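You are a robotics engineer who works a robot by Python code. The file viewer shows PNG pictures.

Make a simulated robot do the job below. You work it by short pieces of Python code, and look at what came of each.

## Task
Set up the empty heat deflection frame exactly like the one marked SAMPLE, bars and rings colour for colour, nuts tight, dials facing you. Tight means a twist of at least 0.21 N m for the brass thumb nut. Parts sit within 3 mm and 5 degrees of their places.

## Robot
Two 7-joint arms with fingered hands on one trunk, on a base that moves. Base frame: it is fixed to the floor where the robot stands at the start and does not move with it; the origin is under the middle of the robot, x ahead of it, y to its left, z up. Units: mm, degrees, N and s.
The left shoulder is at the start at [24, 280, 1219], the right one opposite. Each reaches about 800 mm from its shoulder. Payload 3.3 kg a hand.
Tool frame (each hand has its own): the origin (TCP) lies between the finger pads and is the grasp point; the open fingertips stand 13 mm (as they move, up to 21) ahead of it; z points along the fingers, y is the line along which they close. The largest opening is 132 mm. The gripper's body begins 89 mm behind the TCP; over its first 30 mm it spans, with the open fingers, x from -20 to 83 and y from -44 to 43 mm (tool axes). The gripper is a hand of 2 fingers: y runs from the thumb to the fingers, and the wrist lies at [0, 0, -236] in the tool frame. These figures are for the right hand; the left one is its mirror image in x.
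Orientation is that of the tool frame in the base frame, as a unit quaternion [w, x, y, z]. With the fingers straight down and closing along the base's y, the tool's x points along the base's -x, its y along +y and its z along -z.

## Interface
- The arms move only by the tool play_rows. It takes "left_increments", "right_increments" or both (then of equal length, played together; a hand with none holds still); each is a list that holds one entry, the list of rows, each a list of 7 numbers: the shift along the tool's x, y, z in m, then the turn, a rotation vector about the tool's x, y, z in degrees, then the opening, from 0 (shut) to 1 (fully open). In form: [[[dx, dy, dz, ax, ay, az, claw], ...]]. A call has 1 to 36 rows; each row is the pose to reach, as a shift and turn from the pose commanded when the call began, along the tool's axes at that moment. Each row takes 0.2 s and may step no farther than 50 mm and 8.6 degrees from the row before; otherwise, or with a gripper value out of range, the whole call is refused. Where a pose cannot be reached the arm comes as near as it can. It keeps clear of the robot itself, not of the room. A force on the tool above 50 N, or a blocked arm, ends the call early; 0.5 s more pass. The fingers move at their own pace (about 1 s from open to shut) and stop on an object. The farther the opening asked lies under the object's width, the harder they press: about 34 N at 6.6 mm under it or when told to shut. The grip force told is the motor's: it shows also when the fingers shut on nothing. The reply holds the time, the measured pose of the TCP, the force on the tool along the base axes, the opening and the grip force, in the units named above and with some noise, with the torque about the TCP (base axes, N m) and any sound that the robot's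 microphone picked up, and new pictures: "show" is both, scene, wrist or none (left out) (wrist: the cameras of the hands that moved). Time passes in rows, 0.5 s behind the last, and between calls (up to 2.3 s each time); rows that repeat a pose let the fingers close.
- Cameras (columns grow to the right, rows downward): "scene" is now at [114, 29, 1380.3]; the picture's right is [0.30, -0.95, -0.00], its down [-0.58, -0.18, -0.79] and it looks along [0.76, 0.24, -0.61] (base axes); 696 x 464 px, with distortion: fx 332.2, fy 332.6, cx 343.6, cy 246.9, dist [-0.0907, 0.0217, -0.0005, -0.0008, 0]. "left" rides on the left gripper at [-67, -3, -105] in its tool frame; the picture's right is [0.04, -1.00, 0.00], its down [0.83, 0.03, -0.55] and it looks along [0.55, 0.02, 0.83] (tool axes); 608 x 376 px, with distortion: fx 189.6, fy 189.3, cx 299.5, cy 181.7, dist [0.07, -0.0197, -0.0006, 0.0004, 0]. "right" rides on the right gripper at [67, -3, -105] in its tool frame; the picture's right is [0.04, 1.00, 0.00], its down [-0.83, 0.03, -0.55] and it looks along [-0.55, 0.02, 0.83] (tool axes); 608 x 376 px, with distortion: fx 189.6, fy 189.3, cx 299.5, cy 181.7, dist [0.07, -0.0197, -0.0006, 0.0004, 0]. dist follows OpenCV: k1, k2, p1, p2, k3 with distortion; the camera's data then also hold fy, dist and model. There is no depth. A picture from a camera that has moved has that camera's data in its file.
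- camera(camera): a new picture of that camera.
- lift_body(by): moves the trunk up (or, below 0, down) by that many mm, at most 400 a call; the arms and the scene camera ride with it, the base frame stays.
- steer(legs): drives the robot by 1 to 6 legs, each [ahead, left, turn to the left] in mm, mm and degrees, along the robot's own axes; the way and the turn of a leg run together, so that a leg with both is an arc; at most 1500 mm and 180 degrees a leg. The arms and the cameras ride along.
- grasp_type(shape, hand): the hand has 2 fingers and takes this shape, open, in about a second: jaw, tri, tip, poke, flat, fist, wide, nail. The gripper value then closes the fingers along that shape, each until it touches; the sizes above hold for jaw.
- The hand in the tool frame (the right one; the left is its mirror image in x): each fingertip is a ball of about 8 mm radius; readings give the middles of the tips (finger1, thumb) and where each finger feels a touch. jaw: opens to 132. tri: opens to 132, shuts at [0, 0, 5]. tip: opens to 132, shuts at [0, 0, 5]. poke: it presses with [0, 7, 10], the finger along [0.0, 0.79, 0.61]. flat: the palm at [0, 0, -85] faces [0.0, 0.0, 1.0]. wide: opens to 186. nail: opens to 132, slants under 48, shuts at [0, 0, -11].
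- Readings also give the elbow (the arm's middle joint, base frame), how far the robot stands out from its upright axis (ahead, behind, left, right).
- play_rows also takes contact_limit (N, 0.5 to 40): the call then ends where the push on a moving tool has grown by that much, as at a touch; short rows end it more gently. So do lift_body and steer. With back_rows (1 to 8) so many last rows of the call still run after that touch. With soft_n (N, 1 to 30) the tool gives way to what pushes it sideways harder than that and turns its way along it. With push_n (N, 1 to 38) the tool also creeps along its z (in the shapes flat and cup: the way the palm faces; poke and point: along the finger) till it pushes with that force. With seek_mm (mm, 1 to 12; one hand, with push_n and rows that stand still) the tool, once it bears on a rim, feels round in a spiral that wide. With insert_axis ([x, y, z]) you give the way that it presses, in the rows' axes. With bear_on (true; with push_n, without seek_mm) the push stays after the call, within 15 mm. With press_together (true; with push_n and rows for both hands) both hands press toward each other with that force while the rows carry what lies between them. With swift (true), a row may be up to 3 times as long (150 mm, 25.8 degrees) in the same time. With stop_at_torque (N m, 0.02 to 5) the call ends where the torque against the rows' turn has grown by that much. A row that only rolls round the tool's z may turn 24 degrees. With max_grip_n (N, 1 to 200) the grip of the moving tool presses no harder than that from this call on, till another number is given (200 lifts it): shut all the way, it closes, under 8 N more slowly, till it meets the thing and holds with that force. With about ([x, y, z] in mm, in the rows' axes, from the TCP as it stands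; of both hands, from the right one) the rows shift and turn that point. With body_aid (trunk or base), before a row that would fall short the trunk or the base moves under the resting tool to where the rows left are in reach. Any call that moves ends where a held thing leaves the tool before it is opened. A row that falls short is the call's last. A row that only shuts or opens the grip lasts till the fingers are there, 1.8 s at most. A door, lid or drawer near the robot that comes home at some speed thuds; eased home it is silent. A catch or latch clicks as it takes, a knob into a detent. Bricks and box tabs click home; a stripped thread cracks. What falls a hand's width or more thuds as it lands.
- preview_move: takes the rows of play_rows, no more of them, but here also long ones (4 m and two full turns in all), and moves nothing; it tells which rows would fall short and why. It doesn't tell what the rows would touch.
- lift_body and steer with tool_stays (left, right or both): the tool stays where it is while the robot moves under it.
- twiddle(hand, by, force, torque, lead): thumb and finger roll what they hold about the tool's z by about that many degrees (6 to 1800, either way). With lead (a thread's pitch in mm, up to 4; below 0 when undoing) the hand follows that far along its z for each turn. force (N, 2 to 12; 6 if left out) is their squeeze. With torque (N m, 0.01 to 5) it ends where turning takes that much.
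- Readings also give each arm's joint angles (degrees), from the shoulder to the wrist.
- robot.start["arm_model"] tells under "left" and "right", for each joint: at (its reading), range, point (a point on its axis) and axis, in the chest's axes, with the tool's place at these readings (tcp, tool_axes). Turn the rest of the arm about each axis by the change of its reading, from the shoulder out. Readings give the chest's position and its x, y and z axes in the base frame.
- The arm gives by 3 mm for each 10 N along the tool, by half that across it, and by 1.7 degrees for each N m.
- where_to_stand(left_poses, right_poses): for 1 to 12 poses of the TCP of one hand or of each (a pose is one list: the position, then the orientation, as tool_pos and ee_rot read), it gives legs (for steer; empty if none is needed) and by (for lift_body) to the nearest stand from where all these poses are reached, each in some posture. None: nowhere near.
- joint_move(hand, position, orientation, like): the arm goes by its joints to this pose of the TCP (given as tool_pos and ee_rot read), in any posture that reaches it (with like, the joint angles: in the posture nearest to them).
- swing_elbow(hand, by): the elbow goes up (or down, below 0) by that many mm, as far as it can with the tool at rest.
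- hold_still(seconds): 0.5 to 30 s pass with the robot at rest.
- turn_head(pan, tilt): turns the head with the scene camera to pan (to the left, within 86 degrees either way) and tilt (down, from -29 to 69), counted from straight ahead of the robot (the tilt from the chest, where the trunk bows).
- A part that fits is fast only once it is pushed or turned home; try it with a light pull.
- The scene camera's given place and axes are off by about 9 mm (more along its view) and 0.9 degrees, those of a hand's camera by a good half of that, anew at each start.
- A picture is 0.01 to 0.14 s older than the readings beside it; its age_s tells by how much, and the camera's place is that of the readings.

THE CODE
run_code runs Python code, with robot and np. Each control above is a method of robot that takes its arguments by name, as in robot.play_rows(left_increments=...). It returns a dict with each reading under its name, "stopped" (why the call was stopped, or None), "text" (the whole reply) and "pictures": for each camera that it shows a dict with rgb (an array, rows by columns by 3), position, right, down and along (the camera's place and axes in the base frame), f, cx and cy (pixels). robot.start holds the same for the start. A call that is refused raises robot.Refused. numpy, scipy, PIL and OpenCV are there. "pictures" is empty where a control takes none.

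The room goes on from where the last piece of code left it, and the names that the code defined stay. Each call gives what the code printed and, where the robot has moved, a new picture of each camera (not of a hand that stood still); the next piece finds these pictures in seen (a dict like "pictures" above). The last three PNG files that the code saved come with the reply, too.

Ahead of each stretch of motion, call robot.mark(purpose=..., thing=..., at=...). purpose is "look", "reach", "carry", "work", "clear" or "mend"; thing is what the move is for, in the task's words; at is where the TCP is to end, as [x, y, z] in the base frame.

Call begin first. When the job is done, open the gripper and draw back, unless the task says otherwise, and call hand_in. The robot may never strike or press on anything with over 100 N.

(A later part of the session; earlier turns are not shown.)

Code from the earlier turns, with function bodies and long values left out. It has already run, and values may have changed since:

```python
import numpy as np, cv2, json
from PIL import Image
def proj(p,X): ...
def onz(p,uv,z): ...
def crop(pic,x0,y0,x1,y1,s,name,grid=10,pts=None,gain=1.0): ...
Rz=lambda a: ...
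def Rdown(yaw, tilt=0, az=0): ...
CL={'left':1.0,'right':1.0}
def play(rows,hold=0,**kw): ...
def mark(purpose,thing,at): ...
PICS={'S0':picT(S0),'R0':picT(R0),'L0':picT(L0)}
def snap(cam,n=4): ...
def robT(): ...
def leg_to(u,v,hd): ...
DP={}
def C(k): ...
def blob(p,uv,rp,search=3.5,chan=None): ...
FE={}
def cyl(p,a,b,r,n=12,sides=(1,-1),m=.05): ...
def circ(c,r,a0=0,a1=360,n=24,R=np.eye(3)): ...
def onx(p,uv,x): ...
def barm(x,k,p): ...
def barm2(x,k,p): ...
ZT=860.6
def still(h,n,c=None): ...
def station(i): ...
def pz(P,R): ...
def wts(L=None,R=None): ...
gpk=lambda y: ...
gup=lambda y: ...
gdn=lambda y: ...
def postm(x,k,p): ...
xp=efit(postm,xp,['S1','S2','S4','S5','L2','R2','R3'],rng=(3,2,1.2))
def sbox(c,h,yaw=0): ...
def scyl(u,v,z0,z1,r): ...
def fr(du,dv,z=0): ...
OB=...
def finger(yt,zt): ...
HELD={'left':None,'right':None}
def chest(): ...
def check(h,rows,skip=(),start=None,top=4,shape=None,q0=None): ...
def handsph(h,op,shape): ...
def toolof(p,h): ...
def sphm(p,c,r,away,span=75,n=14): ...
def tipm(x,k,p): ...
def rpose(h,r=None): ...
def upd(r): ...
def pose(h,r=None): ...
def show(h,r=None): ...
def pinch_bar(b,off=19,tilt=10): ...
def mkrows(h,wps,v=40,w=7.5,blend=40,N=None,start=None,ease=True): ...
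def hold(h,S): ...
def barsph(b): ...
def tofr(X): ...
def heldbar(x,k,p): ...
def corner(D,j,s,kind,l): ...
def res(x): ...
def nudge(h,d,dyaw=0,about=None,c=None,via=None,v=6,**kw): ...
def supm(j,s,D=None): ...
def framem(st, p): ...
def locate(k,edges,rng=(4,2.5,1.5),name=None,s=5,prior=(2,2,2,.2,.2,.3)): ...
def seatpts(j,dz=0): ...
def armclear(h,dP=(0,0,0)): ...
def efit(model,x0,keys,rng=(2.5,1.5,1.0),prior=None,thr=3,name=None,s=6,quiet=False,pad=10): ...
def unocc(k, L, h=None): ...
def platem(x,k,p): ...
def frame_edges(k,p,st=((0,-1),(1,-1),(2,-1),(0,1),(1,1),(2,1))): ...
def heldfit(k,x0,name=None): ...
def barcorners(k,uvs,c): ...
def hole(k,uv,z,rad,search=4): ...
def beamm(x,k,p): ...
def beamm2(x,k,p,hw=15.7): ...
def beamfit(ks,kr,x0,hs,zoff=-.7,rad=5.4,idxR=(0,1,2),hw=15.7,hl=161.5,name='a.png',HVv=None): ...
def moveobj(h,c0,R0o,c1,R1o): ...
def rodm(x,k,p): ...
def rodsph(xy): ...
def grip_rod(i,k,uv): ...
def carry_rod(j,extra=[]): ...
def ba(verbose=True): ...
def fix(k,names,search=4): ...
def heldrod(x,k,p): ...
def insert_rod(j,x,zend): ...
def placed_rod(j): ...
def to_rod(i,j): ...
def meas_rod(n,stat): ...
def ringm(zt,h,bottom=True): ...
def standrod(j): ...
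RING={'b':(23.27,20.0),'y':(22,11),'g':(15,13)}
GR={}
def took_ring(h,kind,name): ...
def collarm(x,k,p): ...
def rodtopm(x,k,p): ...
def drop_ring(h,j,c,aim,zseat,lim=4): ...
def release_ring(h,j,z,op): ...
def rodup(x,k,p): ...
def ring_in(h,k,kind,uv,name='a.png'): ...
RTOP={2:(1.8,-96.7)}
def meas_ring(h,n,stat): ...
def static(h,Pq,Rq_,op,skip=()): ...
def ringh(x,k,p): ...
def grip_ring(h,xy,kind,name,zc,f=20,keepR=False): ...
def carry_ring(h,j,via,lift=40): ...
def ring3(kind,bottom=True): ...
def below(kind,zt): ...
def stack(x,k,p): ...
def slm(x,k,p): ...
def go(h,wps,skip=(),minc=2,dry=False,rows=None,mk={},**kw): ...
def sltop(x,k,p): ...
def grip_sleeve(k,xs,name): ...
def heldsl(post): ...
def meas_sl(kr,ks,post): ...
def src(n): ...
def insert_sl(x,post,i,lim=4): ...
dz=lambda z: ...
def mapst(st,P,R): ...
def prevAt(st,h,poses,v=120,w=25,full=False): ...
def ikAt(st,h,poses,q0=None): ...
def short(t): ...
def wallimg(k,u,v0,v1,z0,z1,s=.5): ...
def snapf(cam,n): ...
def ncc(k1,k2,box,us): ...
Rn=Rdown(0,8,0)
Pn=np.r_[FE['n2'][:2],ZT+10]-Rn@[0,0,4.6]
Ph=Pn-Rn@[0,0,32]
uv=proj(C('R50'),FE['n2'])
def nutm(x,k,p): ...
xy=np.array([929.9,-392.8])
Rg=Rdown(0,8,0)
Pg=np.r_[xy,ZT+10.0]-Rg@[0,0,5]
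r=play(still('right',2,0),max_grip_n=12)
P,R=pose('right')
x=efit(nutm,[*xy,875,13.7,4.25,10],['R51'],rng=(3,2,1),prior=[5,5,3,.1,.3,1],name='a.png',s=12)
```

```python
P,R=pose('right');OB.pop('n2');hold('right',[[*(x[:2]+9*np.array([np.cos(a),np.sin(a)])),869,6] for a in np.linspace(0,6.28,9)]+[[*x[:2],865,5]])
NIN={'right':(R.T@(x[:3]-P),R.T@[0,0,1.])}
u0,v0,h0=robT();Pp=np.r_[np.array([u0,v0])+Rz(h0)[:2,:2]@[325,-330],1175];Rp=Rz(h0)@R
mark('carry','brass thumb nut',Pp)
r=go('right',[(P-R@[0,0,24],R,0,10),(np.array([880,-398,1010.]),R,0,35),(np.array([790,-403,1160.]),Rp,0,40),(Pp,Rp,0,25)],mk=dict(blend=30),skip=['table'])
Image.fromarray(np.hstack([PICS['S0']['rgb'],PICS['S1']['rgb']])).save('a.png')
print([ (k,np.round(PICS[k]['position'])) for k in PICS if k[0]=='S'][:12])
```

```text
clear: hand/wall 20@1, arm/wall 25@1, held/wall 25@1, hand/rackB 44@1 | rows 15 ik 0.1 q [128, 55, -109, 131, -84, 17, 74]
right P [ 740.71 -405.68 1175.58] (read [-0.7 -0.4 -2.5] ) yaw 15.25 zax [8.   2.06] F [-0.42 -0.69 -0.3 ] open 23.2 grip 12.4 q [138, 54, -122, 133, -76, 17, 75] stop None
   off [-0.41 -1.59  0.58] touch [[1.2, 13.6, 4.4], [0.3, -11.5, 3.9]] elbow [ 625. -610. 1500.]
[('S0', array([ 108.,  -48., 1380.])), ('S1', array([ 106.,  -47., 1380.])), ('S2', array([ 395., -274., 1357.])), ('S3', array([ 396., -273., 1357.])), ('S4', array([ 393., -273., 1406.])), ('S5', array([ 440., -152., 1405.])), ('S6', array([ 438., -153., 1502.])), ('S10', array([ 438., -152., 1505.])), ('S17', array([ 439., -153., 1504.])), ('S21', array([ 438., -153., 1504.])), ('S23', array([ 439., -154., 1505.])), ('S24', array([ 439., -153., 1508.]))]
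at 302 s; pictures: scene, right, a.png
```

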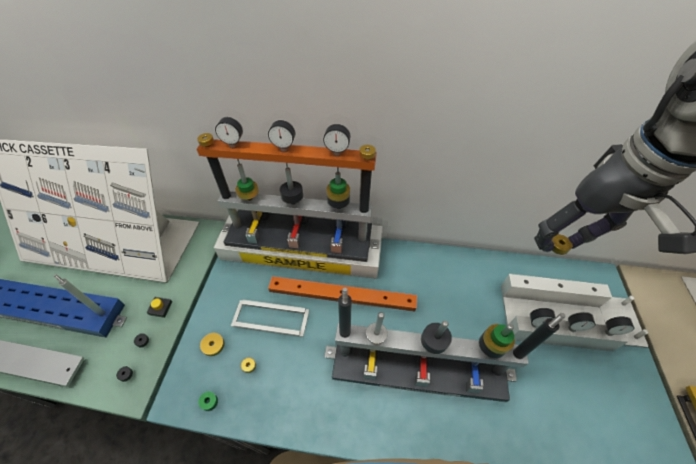

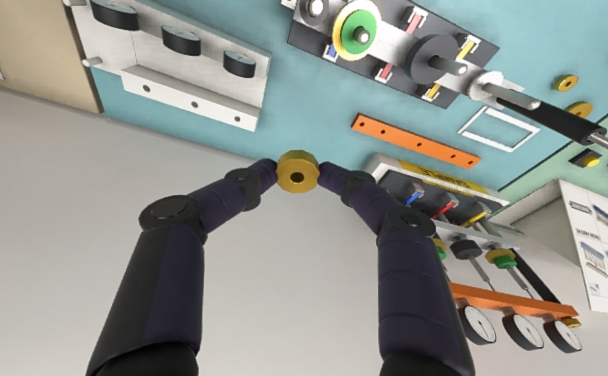

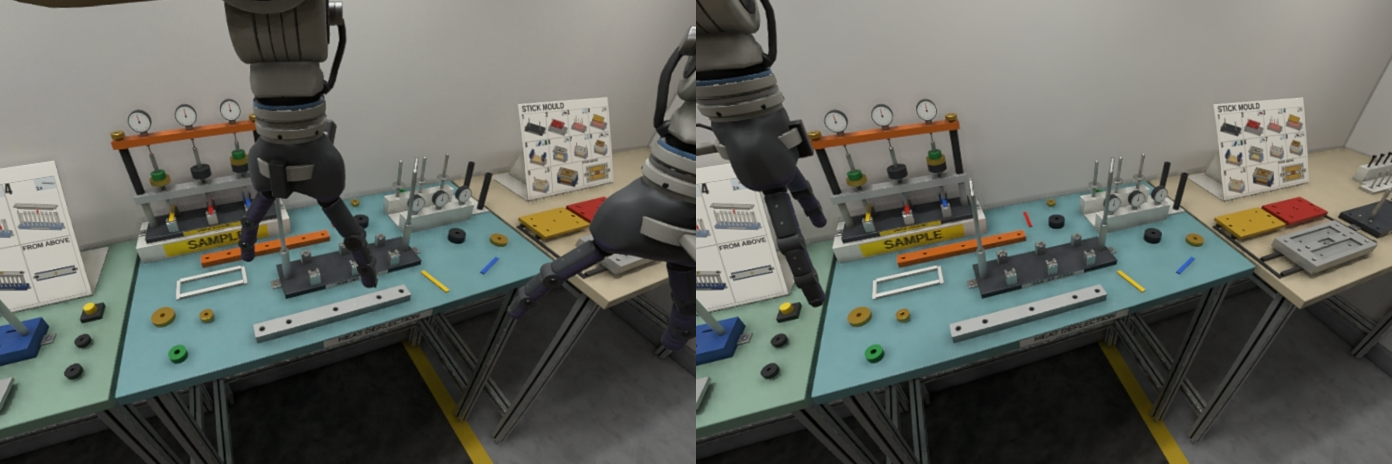

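```python
lg=leg_to(340,-275,0);print(lg)
mark('reach','yellow ring',[655,146,872])
r=upd(robot.steer(legs=[lg]));print(r['stopped'],robT(),r['head pan, tilt']);show('left');show('right')
PICS['S52']=snap('scene');PICS['L52']=snap('left');PICS['R52']=snap('right')
```

```text
[-14.77675259636638, -103.41949596757598, -15.199999999999996]
None (np.float64(338.7762607928776), np.float64(-275.498103665336), 0.19999999999999574) [-8.1, 51.9]
left P [ 646.22   76.59 1318.96] (read [ 1.  -0.1 -3.8] ) yaw 134.85 zax [-0.09  0.04] F [-0.25 -0.31 -0.4 ] open 131.7 grip 0.1 q [163, 39, -137, 110, -84, 50, 6] stop None
right P [ 664.65 -605.76 1174.98] (read [-1.  -1.2  0.7] ) yaw 0.21 zax [ 8.05 -0.1 ] F [ 0.92  0.04 -1.1 ] open 23.2 grip 12.0 q [138, 54, -122, 133, -76, 17, 74] stop None
at 304 s; pictures: scene, right, left
```

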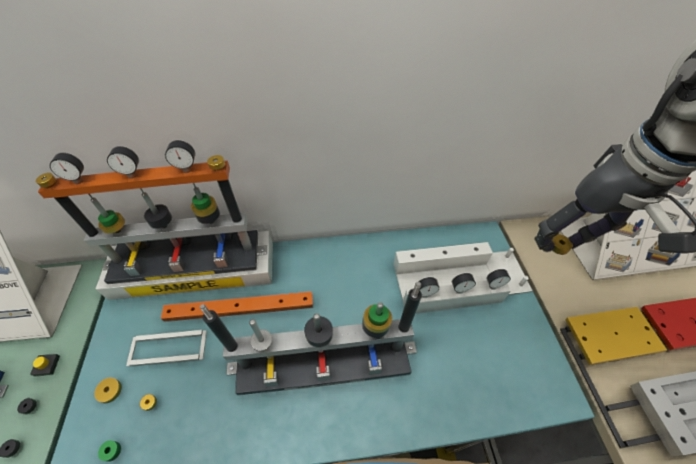

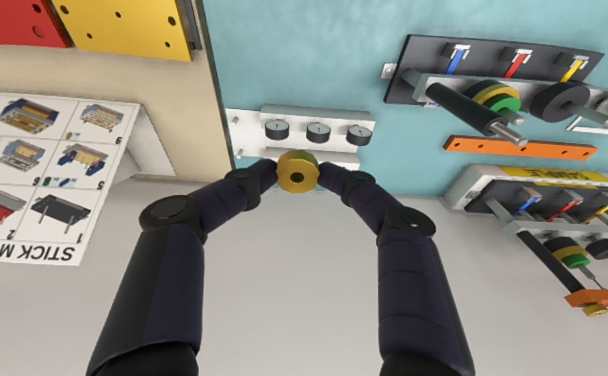

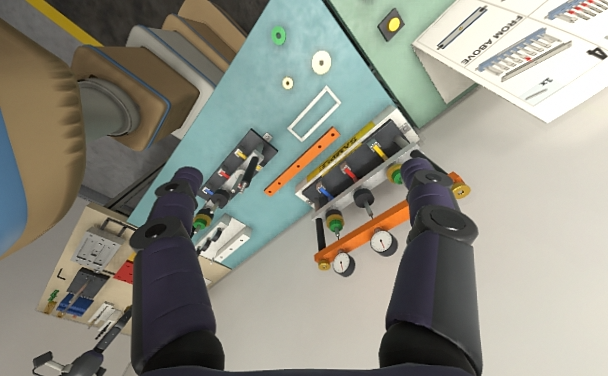

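```python
fix('S52',['O1','O2','O3','O4','O5','y1','g1','n1','D1','D2','D3']);fix('L52',['O1','O2','O3','O4','O5','y1','g1','n1']);fix('R52',['O1','O2','O3','O4','O5','D1','D2','D3'])
c=fr(*RTOP[0],0)
for yw in (135,150,165,180,195,225,250,270):
    for z,op in ((994,39),(994,54),(1006,26),(1006,40)):
        print(yw,z,op,end=' ');static('left',np.r_[c[:2],z+4.6],Rdown(yw),op,skip=['C0','R0'])
```

```text
fix S52 [ 0.05  0.02 -0.12  0.   -0.   -0.01] {'O1': 0.1, 'O2': 0.1, 'O3': 0.1, 'O4': 0.2, 'O5': 0.1, 'y1': 0.1, 'g1': 0.2, 'n1': 0.1, 'D1': 0.4, 'D2': 0.3, 'D3': 0.2}
fix L52 [ 0.39  0.21 -0.78  0.04 -0.02 -0.03] {'O1': 0.0, 'O2': 0.1, 'O3': 0.2, 'O4': 0.1, 'O5': 0.2, 'y1': 0.1, 'g1': 0.4, 'n1': 0.1}
fix R52 [-0.28 -0.06  0.17  0.09 -0.03 -0.15] {'O1': 0.2, 'O2': 0.2, 'O3': 0.1, 'O4': 0.2, 'O5': 0.2, 'D1': 0.1, 'D2': 0.4, 'D3': 0.0}
135 994 39 [(12.2, 'post0'), (13.4, 'SL0'), (13.6, 'gray'), (38.7, 'K1_988')]
135 994 54 [(12.2, 'post0'), (13.2, 'SL0'), (14.4, 'gray'), (36.9, 'K1_988')]
135 1006 26 [(12.2, 'post0'), (13.5, 'SL0'), (25.6, 'gray'), (43.3, 'K1_988')]
135 1006 40 [(12.2, 'post0'), (13.4, 'SL0'), (25.6, 'gray'), (41.4, 'K1_988')]
150 994 39 [(2.4, 'SL0'), (7.4, 'post0'), (13.6, 'gray'), (30.0, 'K1_988')]
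150 994 54 [(2.1, 'SL0'), (7.1, 'post0'), (13.6, 'gray'), (26.5, 'K1_988')]
150 1006 26 [(2.8, 'SL0'), (7.7, 'post0'), (25.6, 'gray'), (36.4, 'K1_988')]
150 1006 40 [(2.4, 'SL0'), (7.4, 'post0'), (25.6, 'gray'), (33.2, 'K1_988')]
165 994 39 [(-9.4, 'SL0'), (-4.4, 'post0'), (13.6, 'gray'), (23.8, 'K1_988')]
165 994 54 [(-10.6, 'SL0'), (-5.6, 'post0'), (13.6, 'gray'), (18.8, 'K1_988')]
165 1006 26 [(-7.3, 'SL0'), (-2.3, 'post0'), (25.6, 'gray'), (31.8, 'K1_988')]
165 1006 40 [(-9.4, 'SL0'), (-4.4, 'post0'), (25.6, 'gray'), (27.5, 'K1_988')]
180 994 39 [(-13.6, 'SL0'), (-8.6, 'post0'), (13.6, 'gray'), (21.4, 'K1_988')]
180 994 54 [(-16.2, 'SL0'), (-11.2, 'post0'), (13.6, 'gray'), (15.9, 'K1_988')]
180 1006 26 [(-10.4, 'SL0'), (-5.4, 'post0'), (25.6, 'gray'), (30.0, 'K1_988')]
180 1006 40 [(-13.6, 'SL0'), (-8.6, 'post0'), (25.4, 'K1_988'), (25.6, 'gray')]
195 994 39 [(-3.5, 'SL0'), (1.5, 'post0'), (13.6, 'gray'), (23.6, 'K1_988')]
195 994 54 [(-4.0, 'SL0'), (1.0, 'post0'), (13.6, 'gray'), (18.6, 'K1_988')]
195 1006 26 [(-2.4, 'SL0'), (2.6, 'post0'), (25.6, 'gray'), (31.6, 'K1_988')]
195 1006 40 [(-3.5, 'SL0'), (1.5, 'post0'), (25.6, 'gray'), (27.4, 'K1_988')]
225 994 39 [(13.7, 'gray'), (14.9, 'post0'), (16.1, 'SL0'), (38.3, 'K1_988')]
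225 994 54 [(14.7, 'gray'), (14.9, 'post0'), (16.1, 'SL0'), (36.4, 'K1_988')]
225 1006 26 [(15.0, 'post0'), (18.3, 'SL0'), (25.6, 'gray'), (42.9, 'K1_988')]
225 1006 40 [(15.0, 'post0'), (18.3, 'SL0'), (25.6, 'gray'), (41.0, 'K1_988')]
250 994 39 [(15.0, 'gray'), (24.0, 'SL0'), (24.0, 'post0'), (41.0, 'R1')]
250 994 54 [(18.3, 'gray'), (24.0, 'SL0'), (24.0, 'post0'), (41.0, 'R1')]
250 1006 26 [(24.1, 'post0'), (25.6, 'gray'), (30.5, 'SL0'), (51.9, 'R1')]
250 1006 40 [(24.1, 'post0'), (26.5, 'gray'), (30.5, 'SL0'), (51.9, 'R1')]
270 994 39 [(15.5, 'gray'), (24.4, 'post0'), (25.8, 'SL0'), (37.2, 'R1')]
270 994 54 [(19.4, 'gray'), (24.4, 'post0'), (25.8, 'SL0'), (37.2, 'R1')]
270 1006 26 [(25.7, 'gray'), (26.1, 'post0'), (32.1, 'SL0'), (48.7, 'R1')]
270 1006 40 [(26.1, 'post0'), (26.9, 'gray'), (32.1, 'SL0'), (48.7, 'R1')]
at 304 s; pictures: none, as the robot has not moved
```

```python
RL=Rdown(135);Ph=np.r_[FE['y1'][:2],905.]
mark('reach','yellow ring',Ph-[0,0,30])
r=go('left',[(Ph+[0,-3,70],RL,60/132,48),(Ph,RL,60/132,25)],mk=dict(blend=30),skip=['y1'],hold=1)
PICS['L53']=snap('left');fix('L53',['O1','O2','O3','n1','g1','y1'])
x=efit(ringm(ZT+11,11),[*FE['y1'][:2],23.1,5.5],['L53'],rng=(3,2,1.2),name='a.png',s=8);print(x[:2]-DP['L53'][:2])
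```

```text
clear: hand/table 31@12, hand/n1 45@12, hand/white 57@12, hand/g1 62@12 | rows 12 ik 0.2 q [97, 51, -147, 99, -38, -3, 0]
left P [656.71 148.46 902.91] (read [-0.9 -2.5 -1.4] ) yaw 134.86 zax [-0.09 -0.13] F [0.23 0.45 0.6 ] open 59.7 grip 0.1 q [84, 59, -122, 98, -53, -8, -7] stop None
   off [ 1.36  2.64 -2.09] touch None elbow [ 531.  244. 1332.]
fix L53 [-0.66 -0.4  -1.09  0.03  0.06 -0.05] {'O1': 0.1, 'O2': 0.1, 'O3': 0.0, 'y1': 0.0}
fit [655.36 145.82  22.93   5.47] sd [0.08 0.08 0.07 0.1 ] n 44 / 44 inl 44 med px 0.08
[656.03 146.22]
at 307 s; pictures: scene, left, a.png
```

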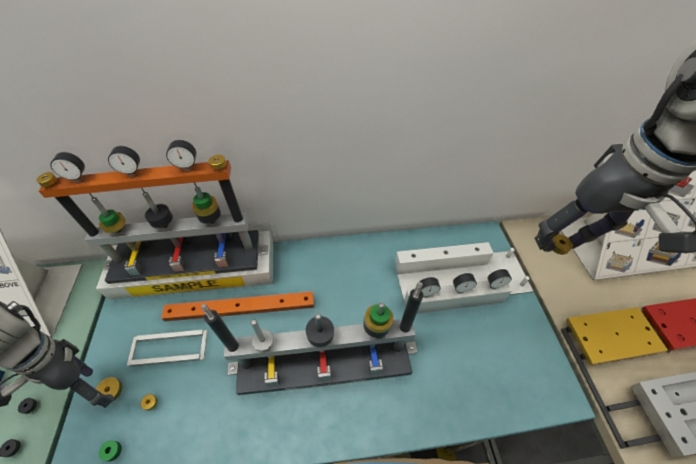

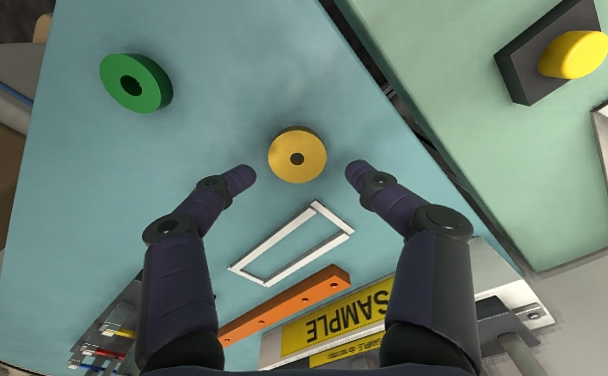

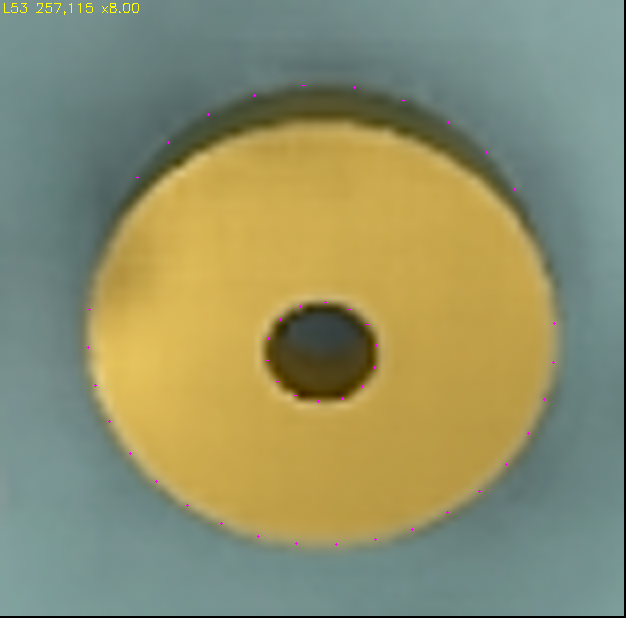

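```python
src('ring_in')
grip_ring('left',x[:2]-DP['L53'][:2],'y','y1',10.2,f=18);print(GR)
```

```text
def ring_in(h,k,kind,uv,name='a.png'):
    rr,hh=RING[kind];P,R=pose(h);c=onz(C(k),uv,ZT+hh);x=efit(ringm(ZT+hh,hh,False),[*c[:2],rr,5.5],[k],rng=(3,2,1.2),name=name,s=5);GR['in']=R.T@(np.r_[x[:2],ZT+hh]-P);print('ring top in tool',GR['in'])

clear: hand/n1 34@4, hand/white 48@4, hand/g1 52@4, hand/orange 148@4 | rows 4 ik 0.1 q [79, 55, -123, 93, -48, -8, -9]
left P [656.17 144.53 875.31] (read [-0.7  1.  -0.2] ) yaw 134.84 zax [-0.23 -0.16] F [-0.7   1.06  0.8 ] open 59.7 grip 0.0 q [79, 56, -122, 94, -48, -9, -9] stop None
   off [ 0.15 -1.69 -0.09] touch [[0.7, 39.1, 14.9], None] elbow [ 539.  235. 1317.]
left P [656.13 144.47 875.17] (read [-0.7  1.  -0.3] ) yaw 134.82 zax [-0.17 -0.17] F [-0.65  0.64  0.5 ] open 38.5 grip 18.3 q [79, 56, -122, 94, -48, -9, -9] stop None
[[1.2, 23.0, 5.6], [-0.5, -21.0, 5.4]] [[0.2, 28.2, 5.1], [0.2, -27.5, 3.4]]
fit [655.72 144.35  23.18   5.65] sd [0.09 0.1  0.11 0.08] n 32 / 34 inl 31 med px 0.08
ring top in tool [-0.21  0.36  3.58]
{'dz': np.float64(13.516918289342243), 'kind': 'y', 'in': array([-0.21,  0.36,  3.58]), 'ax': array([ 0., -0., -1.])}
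at 310 s; pictures: scene, left, a.png
```

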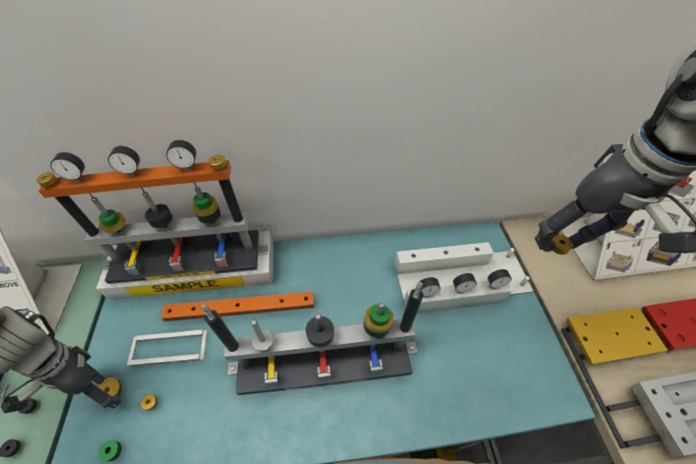

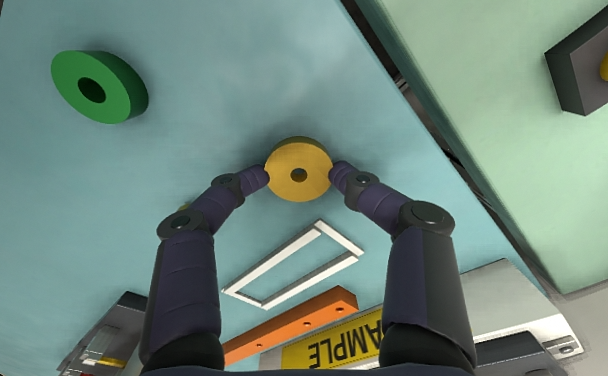

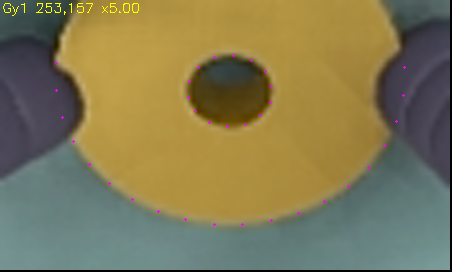

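```python
def rodm(x,k,p):
    a=np.r_[x[0],x[1],1060.5];b=np.r_[x[2],x[3],988.5];f=lambda z:b+(a-b)*(z-988.5)/72
    return cyl(p,f(997),f(1054),x[4],12)
c=fr(*RTOP[0],0);s0=station(0)
x=efit(rodm,[c[0],c[1],s0[0],s0[1],4.85],['S52','S49','R48','R47','L52'],rng=(2,1.5,1),name='a.png',s=8)
print(tofr([*x[:2],0]),tofr([*x[2:4],0]))
```

```text
fit [ 668.78 -178.41  670.57 -176.99    4.73] sd [0.43 0.23 0.41 0.24 0.09] n 113 / 120 inl 98 med px 0.23
[-1.91 92.72  0.  ] [-0.15 94.18  0.  ]
at 310 s; pictures: a.png
```

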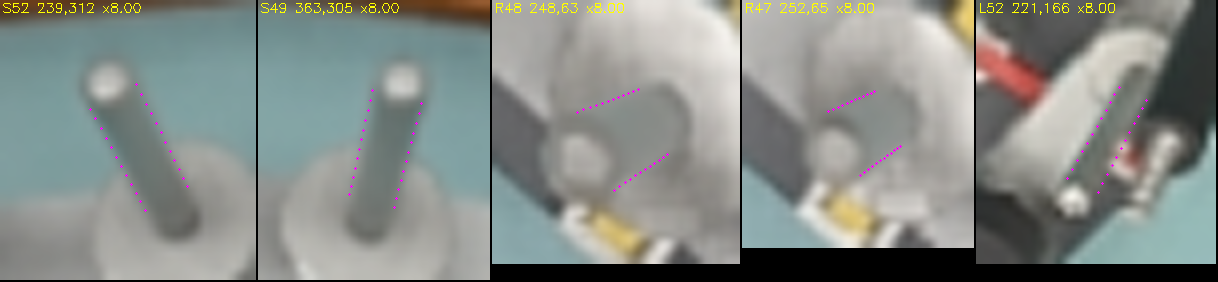

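```python
RTOP[0]=(-2.1,92.9)
def carry_ringL(via):
    h='left';P,R=pose(h);hh=RING[GR['kind']][1];Ph=fr(*RTOP[0],1060.5+9+hh)-RL@GR['in'];mark('carry',{'y':'yellow','g':'green'}[GR['kind']]+' ring',Ph)
    wp=[(P+[0,0,30],R,0,15)]+[(np.array(w,float),RL,0,45) for w in via]+[(np.r_[Ph[:2],1152],RL,0,35),(Ph,RL,0,18)]
    r=go(h,wp,skip=[('held','table'),('hand','table')],mk=dict(blend=30),hold=2)
carry_ringL([(660,30,1100),(664,-70,1158)])
c=meas_ring('left',54,['O3','O4','O5','D1','D2','D3','n1','g1']);PICS['S54']=snap('scene');fix('S54',['O3','O4','O5','g1','n1','D1','D2','D3'])
```

```text
clear: held/R0 14@19, hand/SL0 18@19, held/SL0 19@18, hand/R0 20@19 | rows 19 ik 0.1 q [105, 7, -103, 106, -75, 11, 53]
left P [ 667.82 -178.27 1083.23] (read [ 0.6 -0.8 -1.7] ) yaw 135.04 zax [0.44 0.22] F [ 0.61 -0.35 -0.8 ] open 38.1 grip 17.7 q [111, 6, -111, 109, -66, 13, 57] stop None
   off [-1.18 -0.15 -0.85] touch [[1.5, 23.0, 4.7], [-1.0, -20.6, 5.0]] elbow [ 639.   12. 1459.]
Traceback (most recent call last):
  File "code137", line 7, in <module>
    c=meas_ring('left',54,['O3','O4','O5','D1','D2','D3','n1','g1']);PICS['S54']=snap('scene');fix('S54',['O3','O4','O5','g1','n1','D1','D2','D3'])
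  File "code86", line 12, in meas_ring
    k=h[0].upper()+str(n);PICS[k]=snap(h);fix(k,stat);rr,hh=RING[GR['kind']];P,R=pose(h);c=P+DP[k][:3]+R@GR['in']
                                          ~~~^^^^^^^^
  File "code71", line 35, in fix
    s=least_squares(lambda x:np.r_[np.concatenate([(proj(cal(PICS[k],CAL,x),FE[n])-c)/.3 for n,c in ob.items()]),np.tile(x/pr/3,9)],np.zeros(6),loss='cauchy',f_scale=1.5);DP[k]=s.x
  File "code71", line 35, in <lambda>
    s=least_squares(lambda x:np.r_[np.concatenate([(proj(cal(PICS[k],CAL,x),FE[n])-c)/.3 for n,c in ob.items()]),np.tile(x/pr/3,9)],np.zeros(6),loss='cauchy',f_scale=1.5);DP[k]=s.x
                                   ~~~~~~~~~~~~~~^^^^^^^^^^^^^^^^^^^^^^^^^^^^^^^^^^^^^^^^^^^^^^^^^^^^^^^^^^^^^^^
ValueError: need at least one array to concatenate
at 315 s; pictures: scene, left
```

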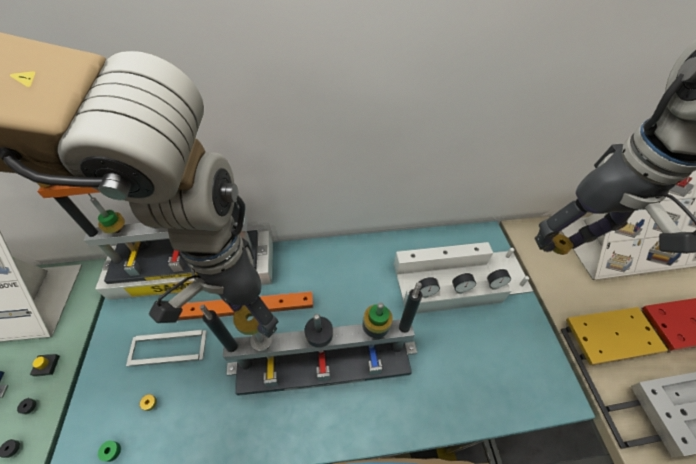

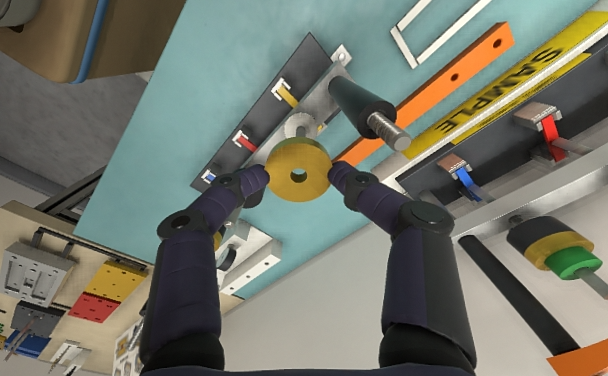

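```python
def meas_ringL(n):
    kl,ks,kr='L%d'%n,'S%d'%n,'R%d'%n
    PICS[kl]=snap('left');PICS[ks]=snap('scene');PICS[kr]=snap('right');fix(kl,['O1','O2']);fix(ks,['O4','O5','n1','D1','D2','D3']+(['g1'] if 'g1' in OB else []));fix(kr,['O2','O3','O4','O5','D1','D2','D3'])
    rr,hh=RING[GR['kind']];P,R=pose('left');c=P+DP[kl][:3]+R@GR['in'];print('pred',tofr(c))
    def m(x,k,p):
        cc=np.array(x[:3]);az=np.degrees(np.arctan2(*(p['position']-cc)[1::-1]))
        if k[0]=='L':
            L=[circ(cc,rr,az+130,az+230,10),circ(cc,rr,az-50,az+50,10),circ(cc,5.55,n=14),circ(cc-[0,0,hh],rr,az-50,az+50,10)]+cyl(p,(*xp[:2],1090),(*xp[:2],1112),3.9,8)+cyl(p,(*xp[:2],985),(*xp[:2],1075),9.7,10)
            return [(X-x[3:6],T) for X,T in L]
        return [circ(cc,rr,az-90,az+10,10),circ(cc-[0,0,hh],rr,az-80,az+10,10)]
    x=efit(m,[*c,0,0,0],[kl,ks],rng=(3,2,1.2),prior=[3,3,2,1,1,1],name='a.png',s=7);print('ring',tofr(x[:3]));return x[:3]
c=meas_ringL(54)
```

```text
fix L54 [ 0.07 -0.39  0.34 -0.   -0.01 -0.01] {'O1': 0.2, 'O2': 0.2}
fix S54 [ 0.04  0.01 -0.08  0.   -0.01 -0.02] {'O4': 0.2, 'O5': 0.1, 'n1': 0.2, 'D1': 0.4, 'D2': 0.2, 'D3': 0.1, 'g1': 0.2}
fix R54 [ 0.18 -0.35 -0.58 -0.02 -0.02 -0.15] {'O2': 0.1, 'O3': 0.1, 'O4': 0.3, 'O5': 0.3, 'D1': 0.1, 'D2': 0.3, 'D3': 0.1}
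pred [  -3.18   92.35 1079.99]
fit [ 668.04 -179.27 1079.14    0.29   -0.13   -0.82] sd [0.28 0.14 0.65 0.26 0.06 0.64] n 94 / 100 inl 91 med px 0.16
ring [  -2.63   91.85 1079.14]
at 315 s; pictures: a.png
```

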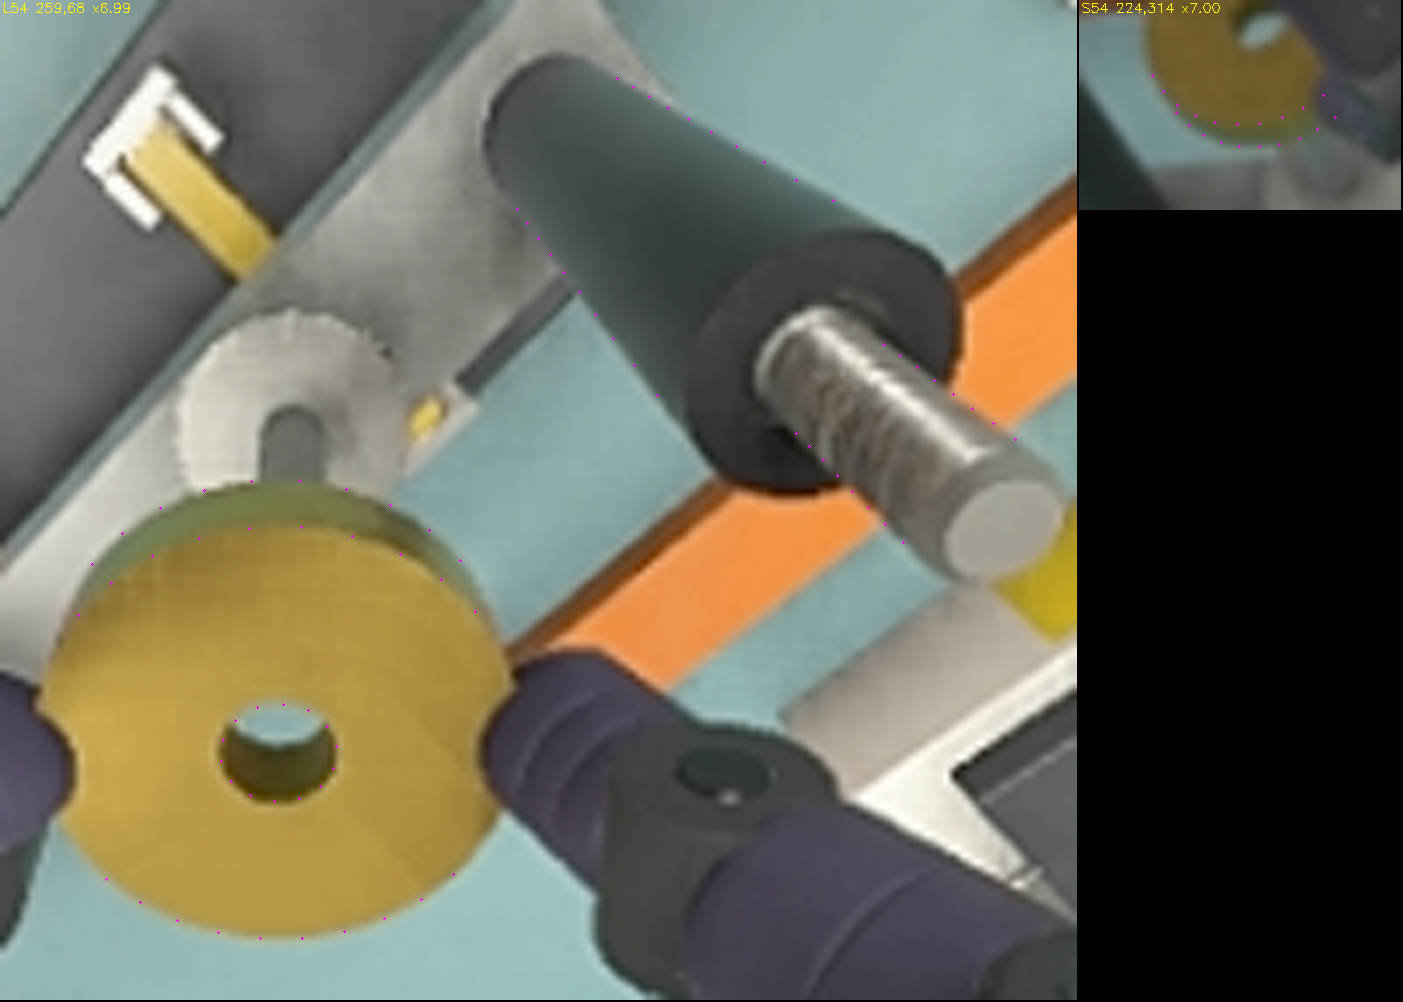

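```python
def drop_ringL(c,aim,zseat,over=(0.6,96.2),lim=4):
    h='left';hh=RING[GR['kind']][1];P,R=pose(h);zb=c[2]-hh;at=lambda a,z:P+fr(*a,0)-[c[0],c[1],0]+[0,0,z-zb]
    mark('carry',{'y':'yellow','g':'green'}[GR['kind']]+' ring',at((0,95.4),zseat))
    r=go(h,[(at(aim,min(1063,zb-2)),R,0,3),(at(aim,1052),R,0,4),(at(over,1034),R,0,5),(at((0,95.4),zseat+5),R,0,5),(at((0,95.4),zseat-2.5),R,0,2.5)],mk=dict(w=1,blend=2),skip=[('held',n) for n in OB if n[0] in 'RCK' and n[1]=='0']+[('hand',n) for n in OB if n[0] in 'CK' and n[1]=='0'],contact_limit=lim)
    z=zb+pose(h)[0][2]-P[2];print('ring bottom now',z,r[h+'_torque']);return r,z
r,z=drop_ringL(c,RTOP[0],988.5)
```

```text
clear: hand/post0 10@18, hand/R0 12@5, hand/SL0 12@20, held/gray 14@21 | rows 21 ik 0.1 q [100, 4, -119, 102, -61, 3, 52]
left P [ 670.04 -175.29 1004.89] (read [ 0.7  1.1 -1.9] ) yaw 134.96 zax [0.34 0.16] F [-0.9  -0.18 -1.5 ] open 38.1 grip 17.9 q [100, 4, -119, 103, -61, 3, 53] stop stopped in row 21 (left hand): the force on the tool changed by as much as was asked; the commanded pose now lies on the row's line, as far along as the tool got
   off [-0.48 -0.52  3.81] touch [[1.1, 23.5, 5.1], [-1.2, -21.1, 5.0]] elbow [ 650.   -1. 1408.]
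ring bottom now 989.8094850072146 [-0.04, 0.02, 0.0]
at 320 s; pictures: scene, left
```

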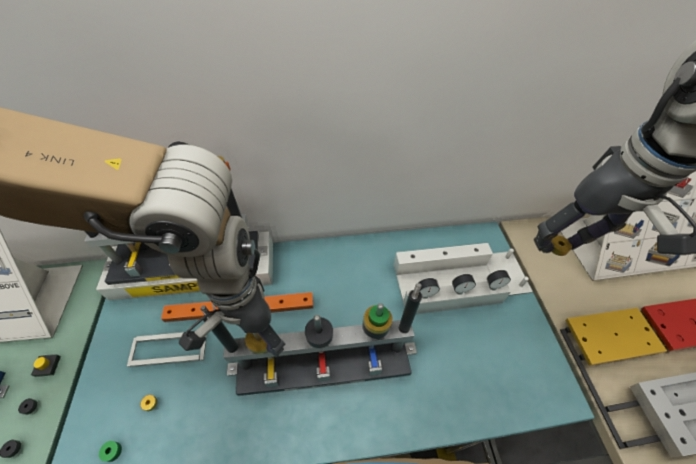

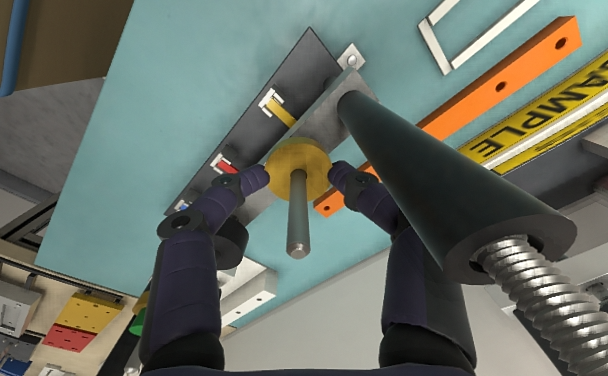

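```python
PICS['L55']=snap('left')
Ph=np.r_[FE['g1'][:2],905.]
mark('clear','yellow ring',pose('left')[0]+[0,0,140])
r=play(still('left',2,54/132));HELD['left']=None;OB['K0_988']=scyl(*station(0)[:2],988.5,999.5,23.1)
P,R=pose('left');mark('reach','green ring',Ph-[0,0,30])
wp=[(P+[0,0,25],R,54/132,15),(P+[0,0,140],R,54/132,35),(np.array([645,-70,1150.]),RL,50/132,45),(np.array([585,70,1000.]),RL,46/132,45),(Ph,RL,46/132,25)]
r=go('left',wp,mk=dict(blend=25),skip=['g1','K0_988'],hold=1)
PICS['L56']=snap('left');fix('L56',['O1','O2','O3','n1','g1'])
x=efit(ringm(ZT+14,14),[*FE['g1'][:2],16,5.5],['L56'],rng=(3,2,1.2),name='a.png',s=8);print(x[:2]-DP['L56'][:2])
crop(PICS['L55'],450,220,608,376,7,'b.png')
```

```text
left P [ 670.44 -175.27 1004.69] (read [ 0.6  1.1 -1.9] ) yaw 134.95 zax [0.37 0.2 ] F [-0.3   0.11 -0.2 ] open 53.8 grip 0.1 q [100, 3, -119, 103, -61, 3, 53] stop None
clear: hand/post0 10@1, hand/SL0 13@1, hand/C0 14@1, hand/R0 22@1 | rows 19 ik 0.1 q [85, 66, -135, 122, -46, -25, 1]
left P [546.03 113.6  903.7 ] (read [ 0.2 -0.3 -0.5] ) yaw 134.98 zax [-0.17  0.16] F [ 0.23  0.45 -0.5 ] open 47.0 grip 0.1 q [76, 68, -122, 123, -52, -27, 1] stop None
   off [-1.9  -0.99 -1.3 ] touch None elbow [ 482.  270. 1324.]
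fix L56 [ 0.08  0.61 -0.23  0.02 -0.02  0.04] {'O2': 0.1, 'O3': 0.1, 'n1': 0.1, 'g1': 0.0}
fit [548.03 114.5   15.94   5.52] sd [0.08 0.08 0.07 0.09] n 44 / 44 inl 44 med px 0.07
[547.95 113.89]
at 326 s; pictures: scene, left, a.png, b.png
```

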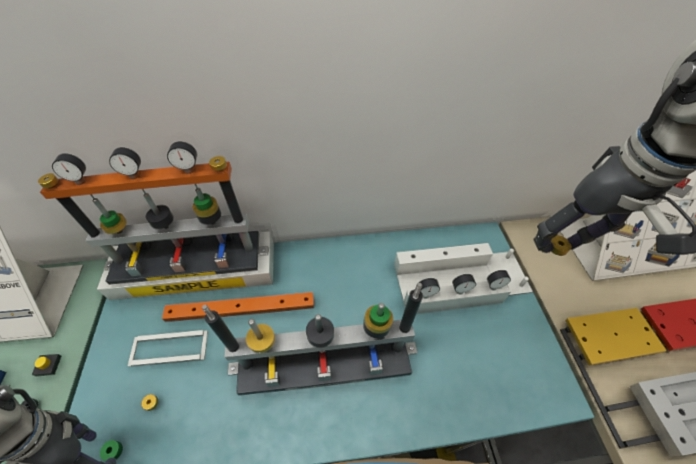

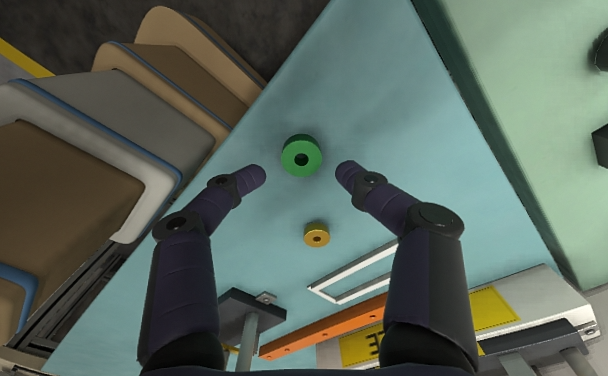

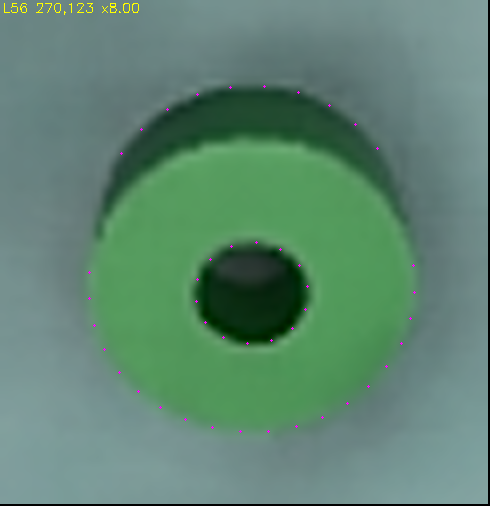

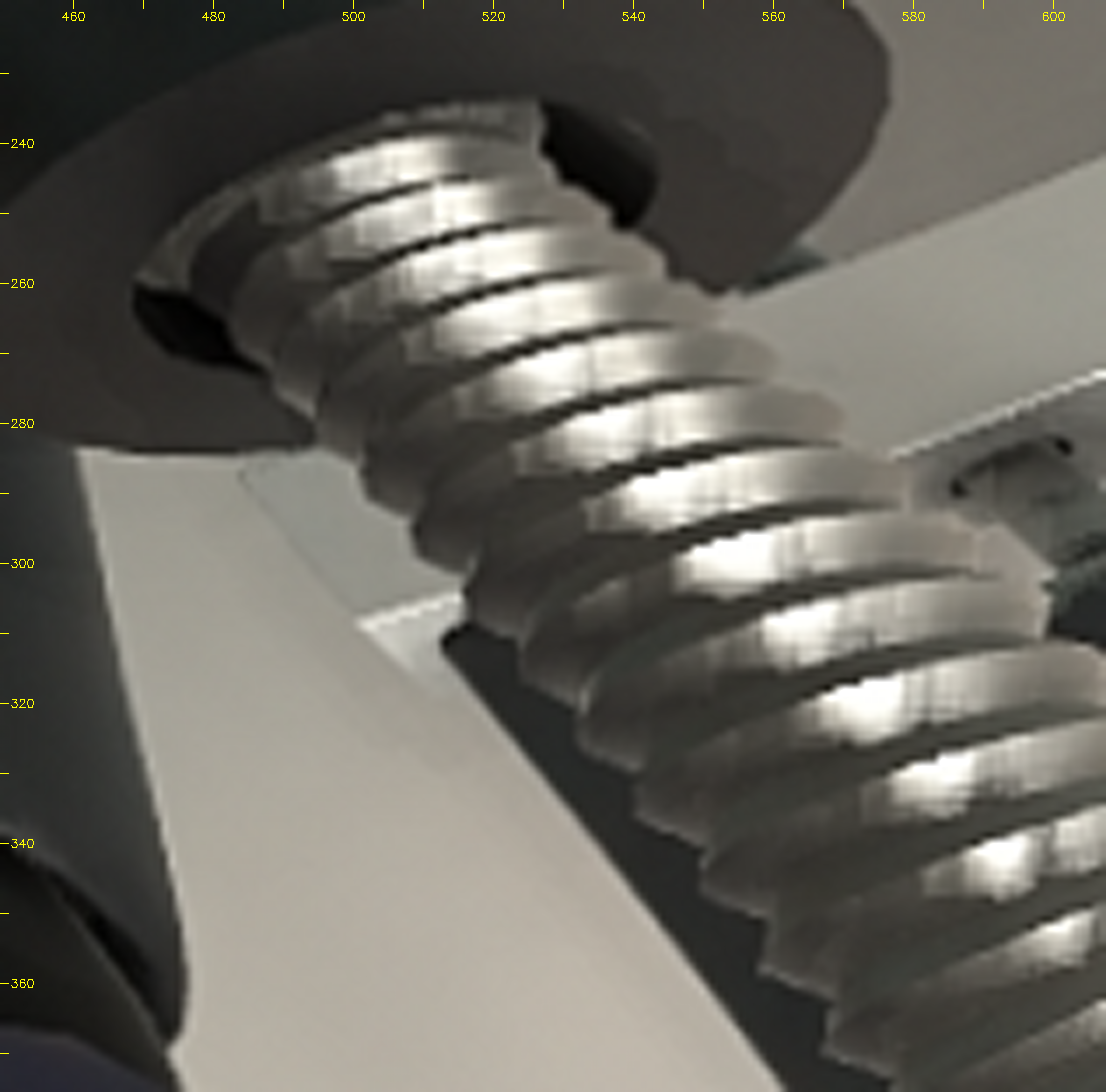

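```python
grip_ring('left',x[:2]-DP['L56'][:2],'g','g1',10.0,f=15);print(GR)
PICS['S57']=snap('scene');PICS['R57']=snap('right');fix('S57',['O1','O2','O3','O4','O5','n1','D1','D2','D3']);fix('R57',['O1','O2','O3','O4','O5','D1','D2','D3'])
def rodm2(x,k,p):
    a=np.r_[x[0],x[1],1060.5];b=np.r_[x[2],x[3],988.5];f=lambda z:b+(a-b)*(z-988.5)/72;az=np.degrees(np.arctan2(*(p['position']-a)[1::-1]))
    return cyl(p,f(1008),f(1054),4.75,12)+[circ(f(x[4]),23.1,az+60,az+150,8),circ(f(x[4]),23.1,az-150,az-60,8),circ(f(x[4]-11),23.1,az-60,az+60,10)]
x=efit(rodm2,[s0[0],s0[1],s0[0],s0[1],999.5],['S57','R57'],rng=(2,1.5,1),name='b.png',s=10)
print(tofr([*x[:2],0]),tofr([*x[2:4],0]))
```

```text
clear: hand/n1 72@3, hand/white 105@4, arm/n1 199@4, hand/SL0 206@4 | rows 4 ik 0.2 q [71, 65, -122, 117, -46, -27, -2]
left P [547.88 115.16 876.1 ] (read [ 1.  -1.9 -1.3] ) yaw 135.02 zax [-0.2   0.13] F [-0.13  1.12 -0.1 ] open 47.0 grip 0.1 q [71, 66, -122, 117, -46, -28, -2] stop None
   off [-0.07  1.27  0.9 ] touch None elbow [ 492.  263. 1308.]
left P [547.76 114.61 875.73] (read [ 1.1 -2.2 -0.9] ) yaw 135.04 zax [-0.19  0.1 ] F [-0.03 -0.36  0.1 ] open 25.3 grip 15.2 q [71, 65, -122, 117, -46, -28, -2] stop None
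[[0.0, 15.4, 4.9], [-0.5, -15.4, 3.7]] [[-0.4, 19.7, 5.2], [0.1, -20.0, 4.4]]
fit [548.22 114.66  16.29   5.68] sd [0.11 0.11 0.13 0.08] n 32 / 34 inl 29 med px 0.1
ring top in tool [ 0.29 -0.36  1.12]
{'dz': np.float64(13.516918289342243), 'kind': 'g', 'in': array([ 0.29, -0.36,  1.12]), 'ax': array([ 0., -0., -1.])}
fix S57 [ 0.03  0.   -0.05  0.   -0.   -0.01] {'O1': 0.1, 'O2': 0.1, 'O3': 0.0, 'O4': 0.1, 'O5': 0.0, 'n1': 0.1, 'D1': 0.4, 'D2': 0.1, 'D3': 0.1}
fix R57 [-0.07  0.23  0.04  0.04 -0.02 -0.05] {'O1': 0.1, 'O2': 0.1, 'O3': 0.1, 'O4': 0.2, 'O5': 0.2, 'D1': 0.1, 'D2': 0.2, 'D3': 0.0}
fit [ 665.47 -177.24  671.79 -174.61  999.89] sd [3.1  1.54 0.5  0.36 0.49] n 52 / 100 inl 52 med px 0.12
[-5.24 93.82  0.  ] [ 1.02 96.58  0.  ]
at 329 s; pictures: scene, left, a.png, b.png
```

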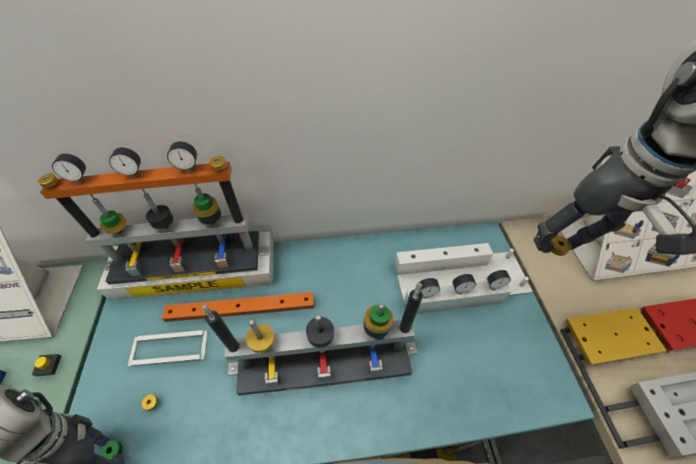

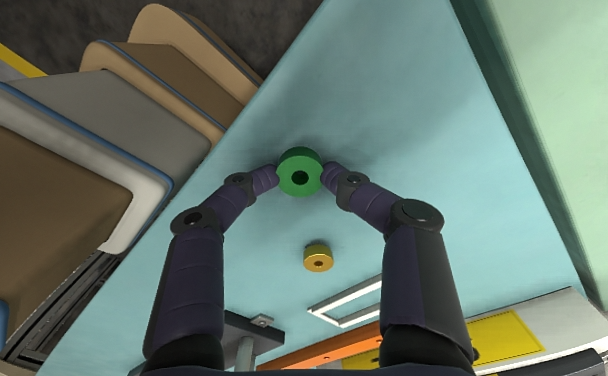

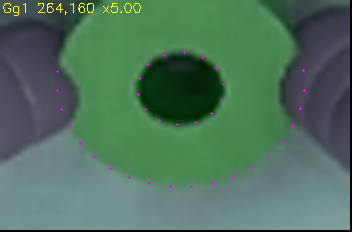

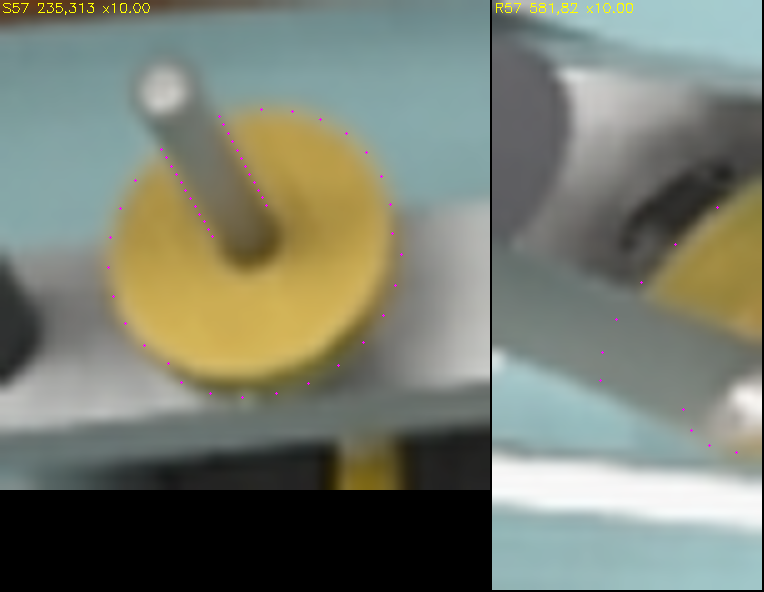

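```python
def rodtop(k,guess):
    p=C(k);c=blob(p,proj(p,fr(*guess,1060.5)),2.3,4,chan=[-1/3]*3);return tofr(onz(p,c,1060.5))[:2]
a=rodtop('S52',RTOP[0]);b=rodtop('S57',(0,95));print(a,b,rodtop('S49',RTOP[0]),[rodtop('S57',RTOP[j]) for j in (1,2)])
RTOP[0]=tuple(np.array(RTOP[0])+b-a);print(RTOP)
carry_ringL([(590,60,1020),(645,-70,1158)])
c=meas_ringL(58)
```

```text
[-3.52 91.81] [-1.62 96.27] [-3.42 92.67] [array([-4.89, -2.41]), array([   6.16, -100.07])]
{2: (1.6, -96.5), 1: (np.float64(-2.012924164473443), np.float64(-0.5795323748143446)), 0: (np.float64(-0.19813943563369385), np.float64(97.36035539678402))}
clear: held/R0 11@19, hand/SL0 17@19, hand/R0 18@19, hand/post0 19@19 | rows 19 ik 0.1 q [104, 8, -103, 105, -76, 10, 52]
left P [ 671.55 -173.87 1087.72] (read [-0.3 -1.  -2.2] ) yaw 135.17 zax [ 0.26 -0.18] F [0. 0. 0.] open 24.9 grip 15.2 q [110, 7, -111, 109, -66, 13, 56] stop None
   off [ 1.42 -0.01  3.1 ] touch [[0.8, 14.8, 5.5], [0.4, -14.7, 4.2]] elbow [ 638.   16. 1462.]
fix L58 [-0.24 -0.2   0.06 -0.    0.01  0.  ] {'O1': 0.1, 'O2': 0.1}
fix S58 [ 0.01  0.01 -0.05  0.01  0.   -0.01] {'O4': 0.1, 'O5': 0.1, 'n1': 0.1, 'D1': 0.4, 'D2': 0.2, 'D3': 0.1}
fix R58 [ 0.34  0.06 -0.31 -0.01 -0.03 -0.09] {'O2': 0.1, 'O3': 0.1, 'O4': 0.2, 'O5': 0.2, 'D1': 0.1, 'D2': 0.3, 'D3': 0.1}
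pred [   1.     97.17 1086.66]
fit [ 672.18 -174.11 1086.03    0.5    -0.17   -1.38] sd [0.26 0.16 0.65 0.26 0.04 0.64] n 97 / 100 inl 94 med px 0.16
ring [   1.41   97.09 1086.03]
at 333 s; pictures: scene, left, a.png
```

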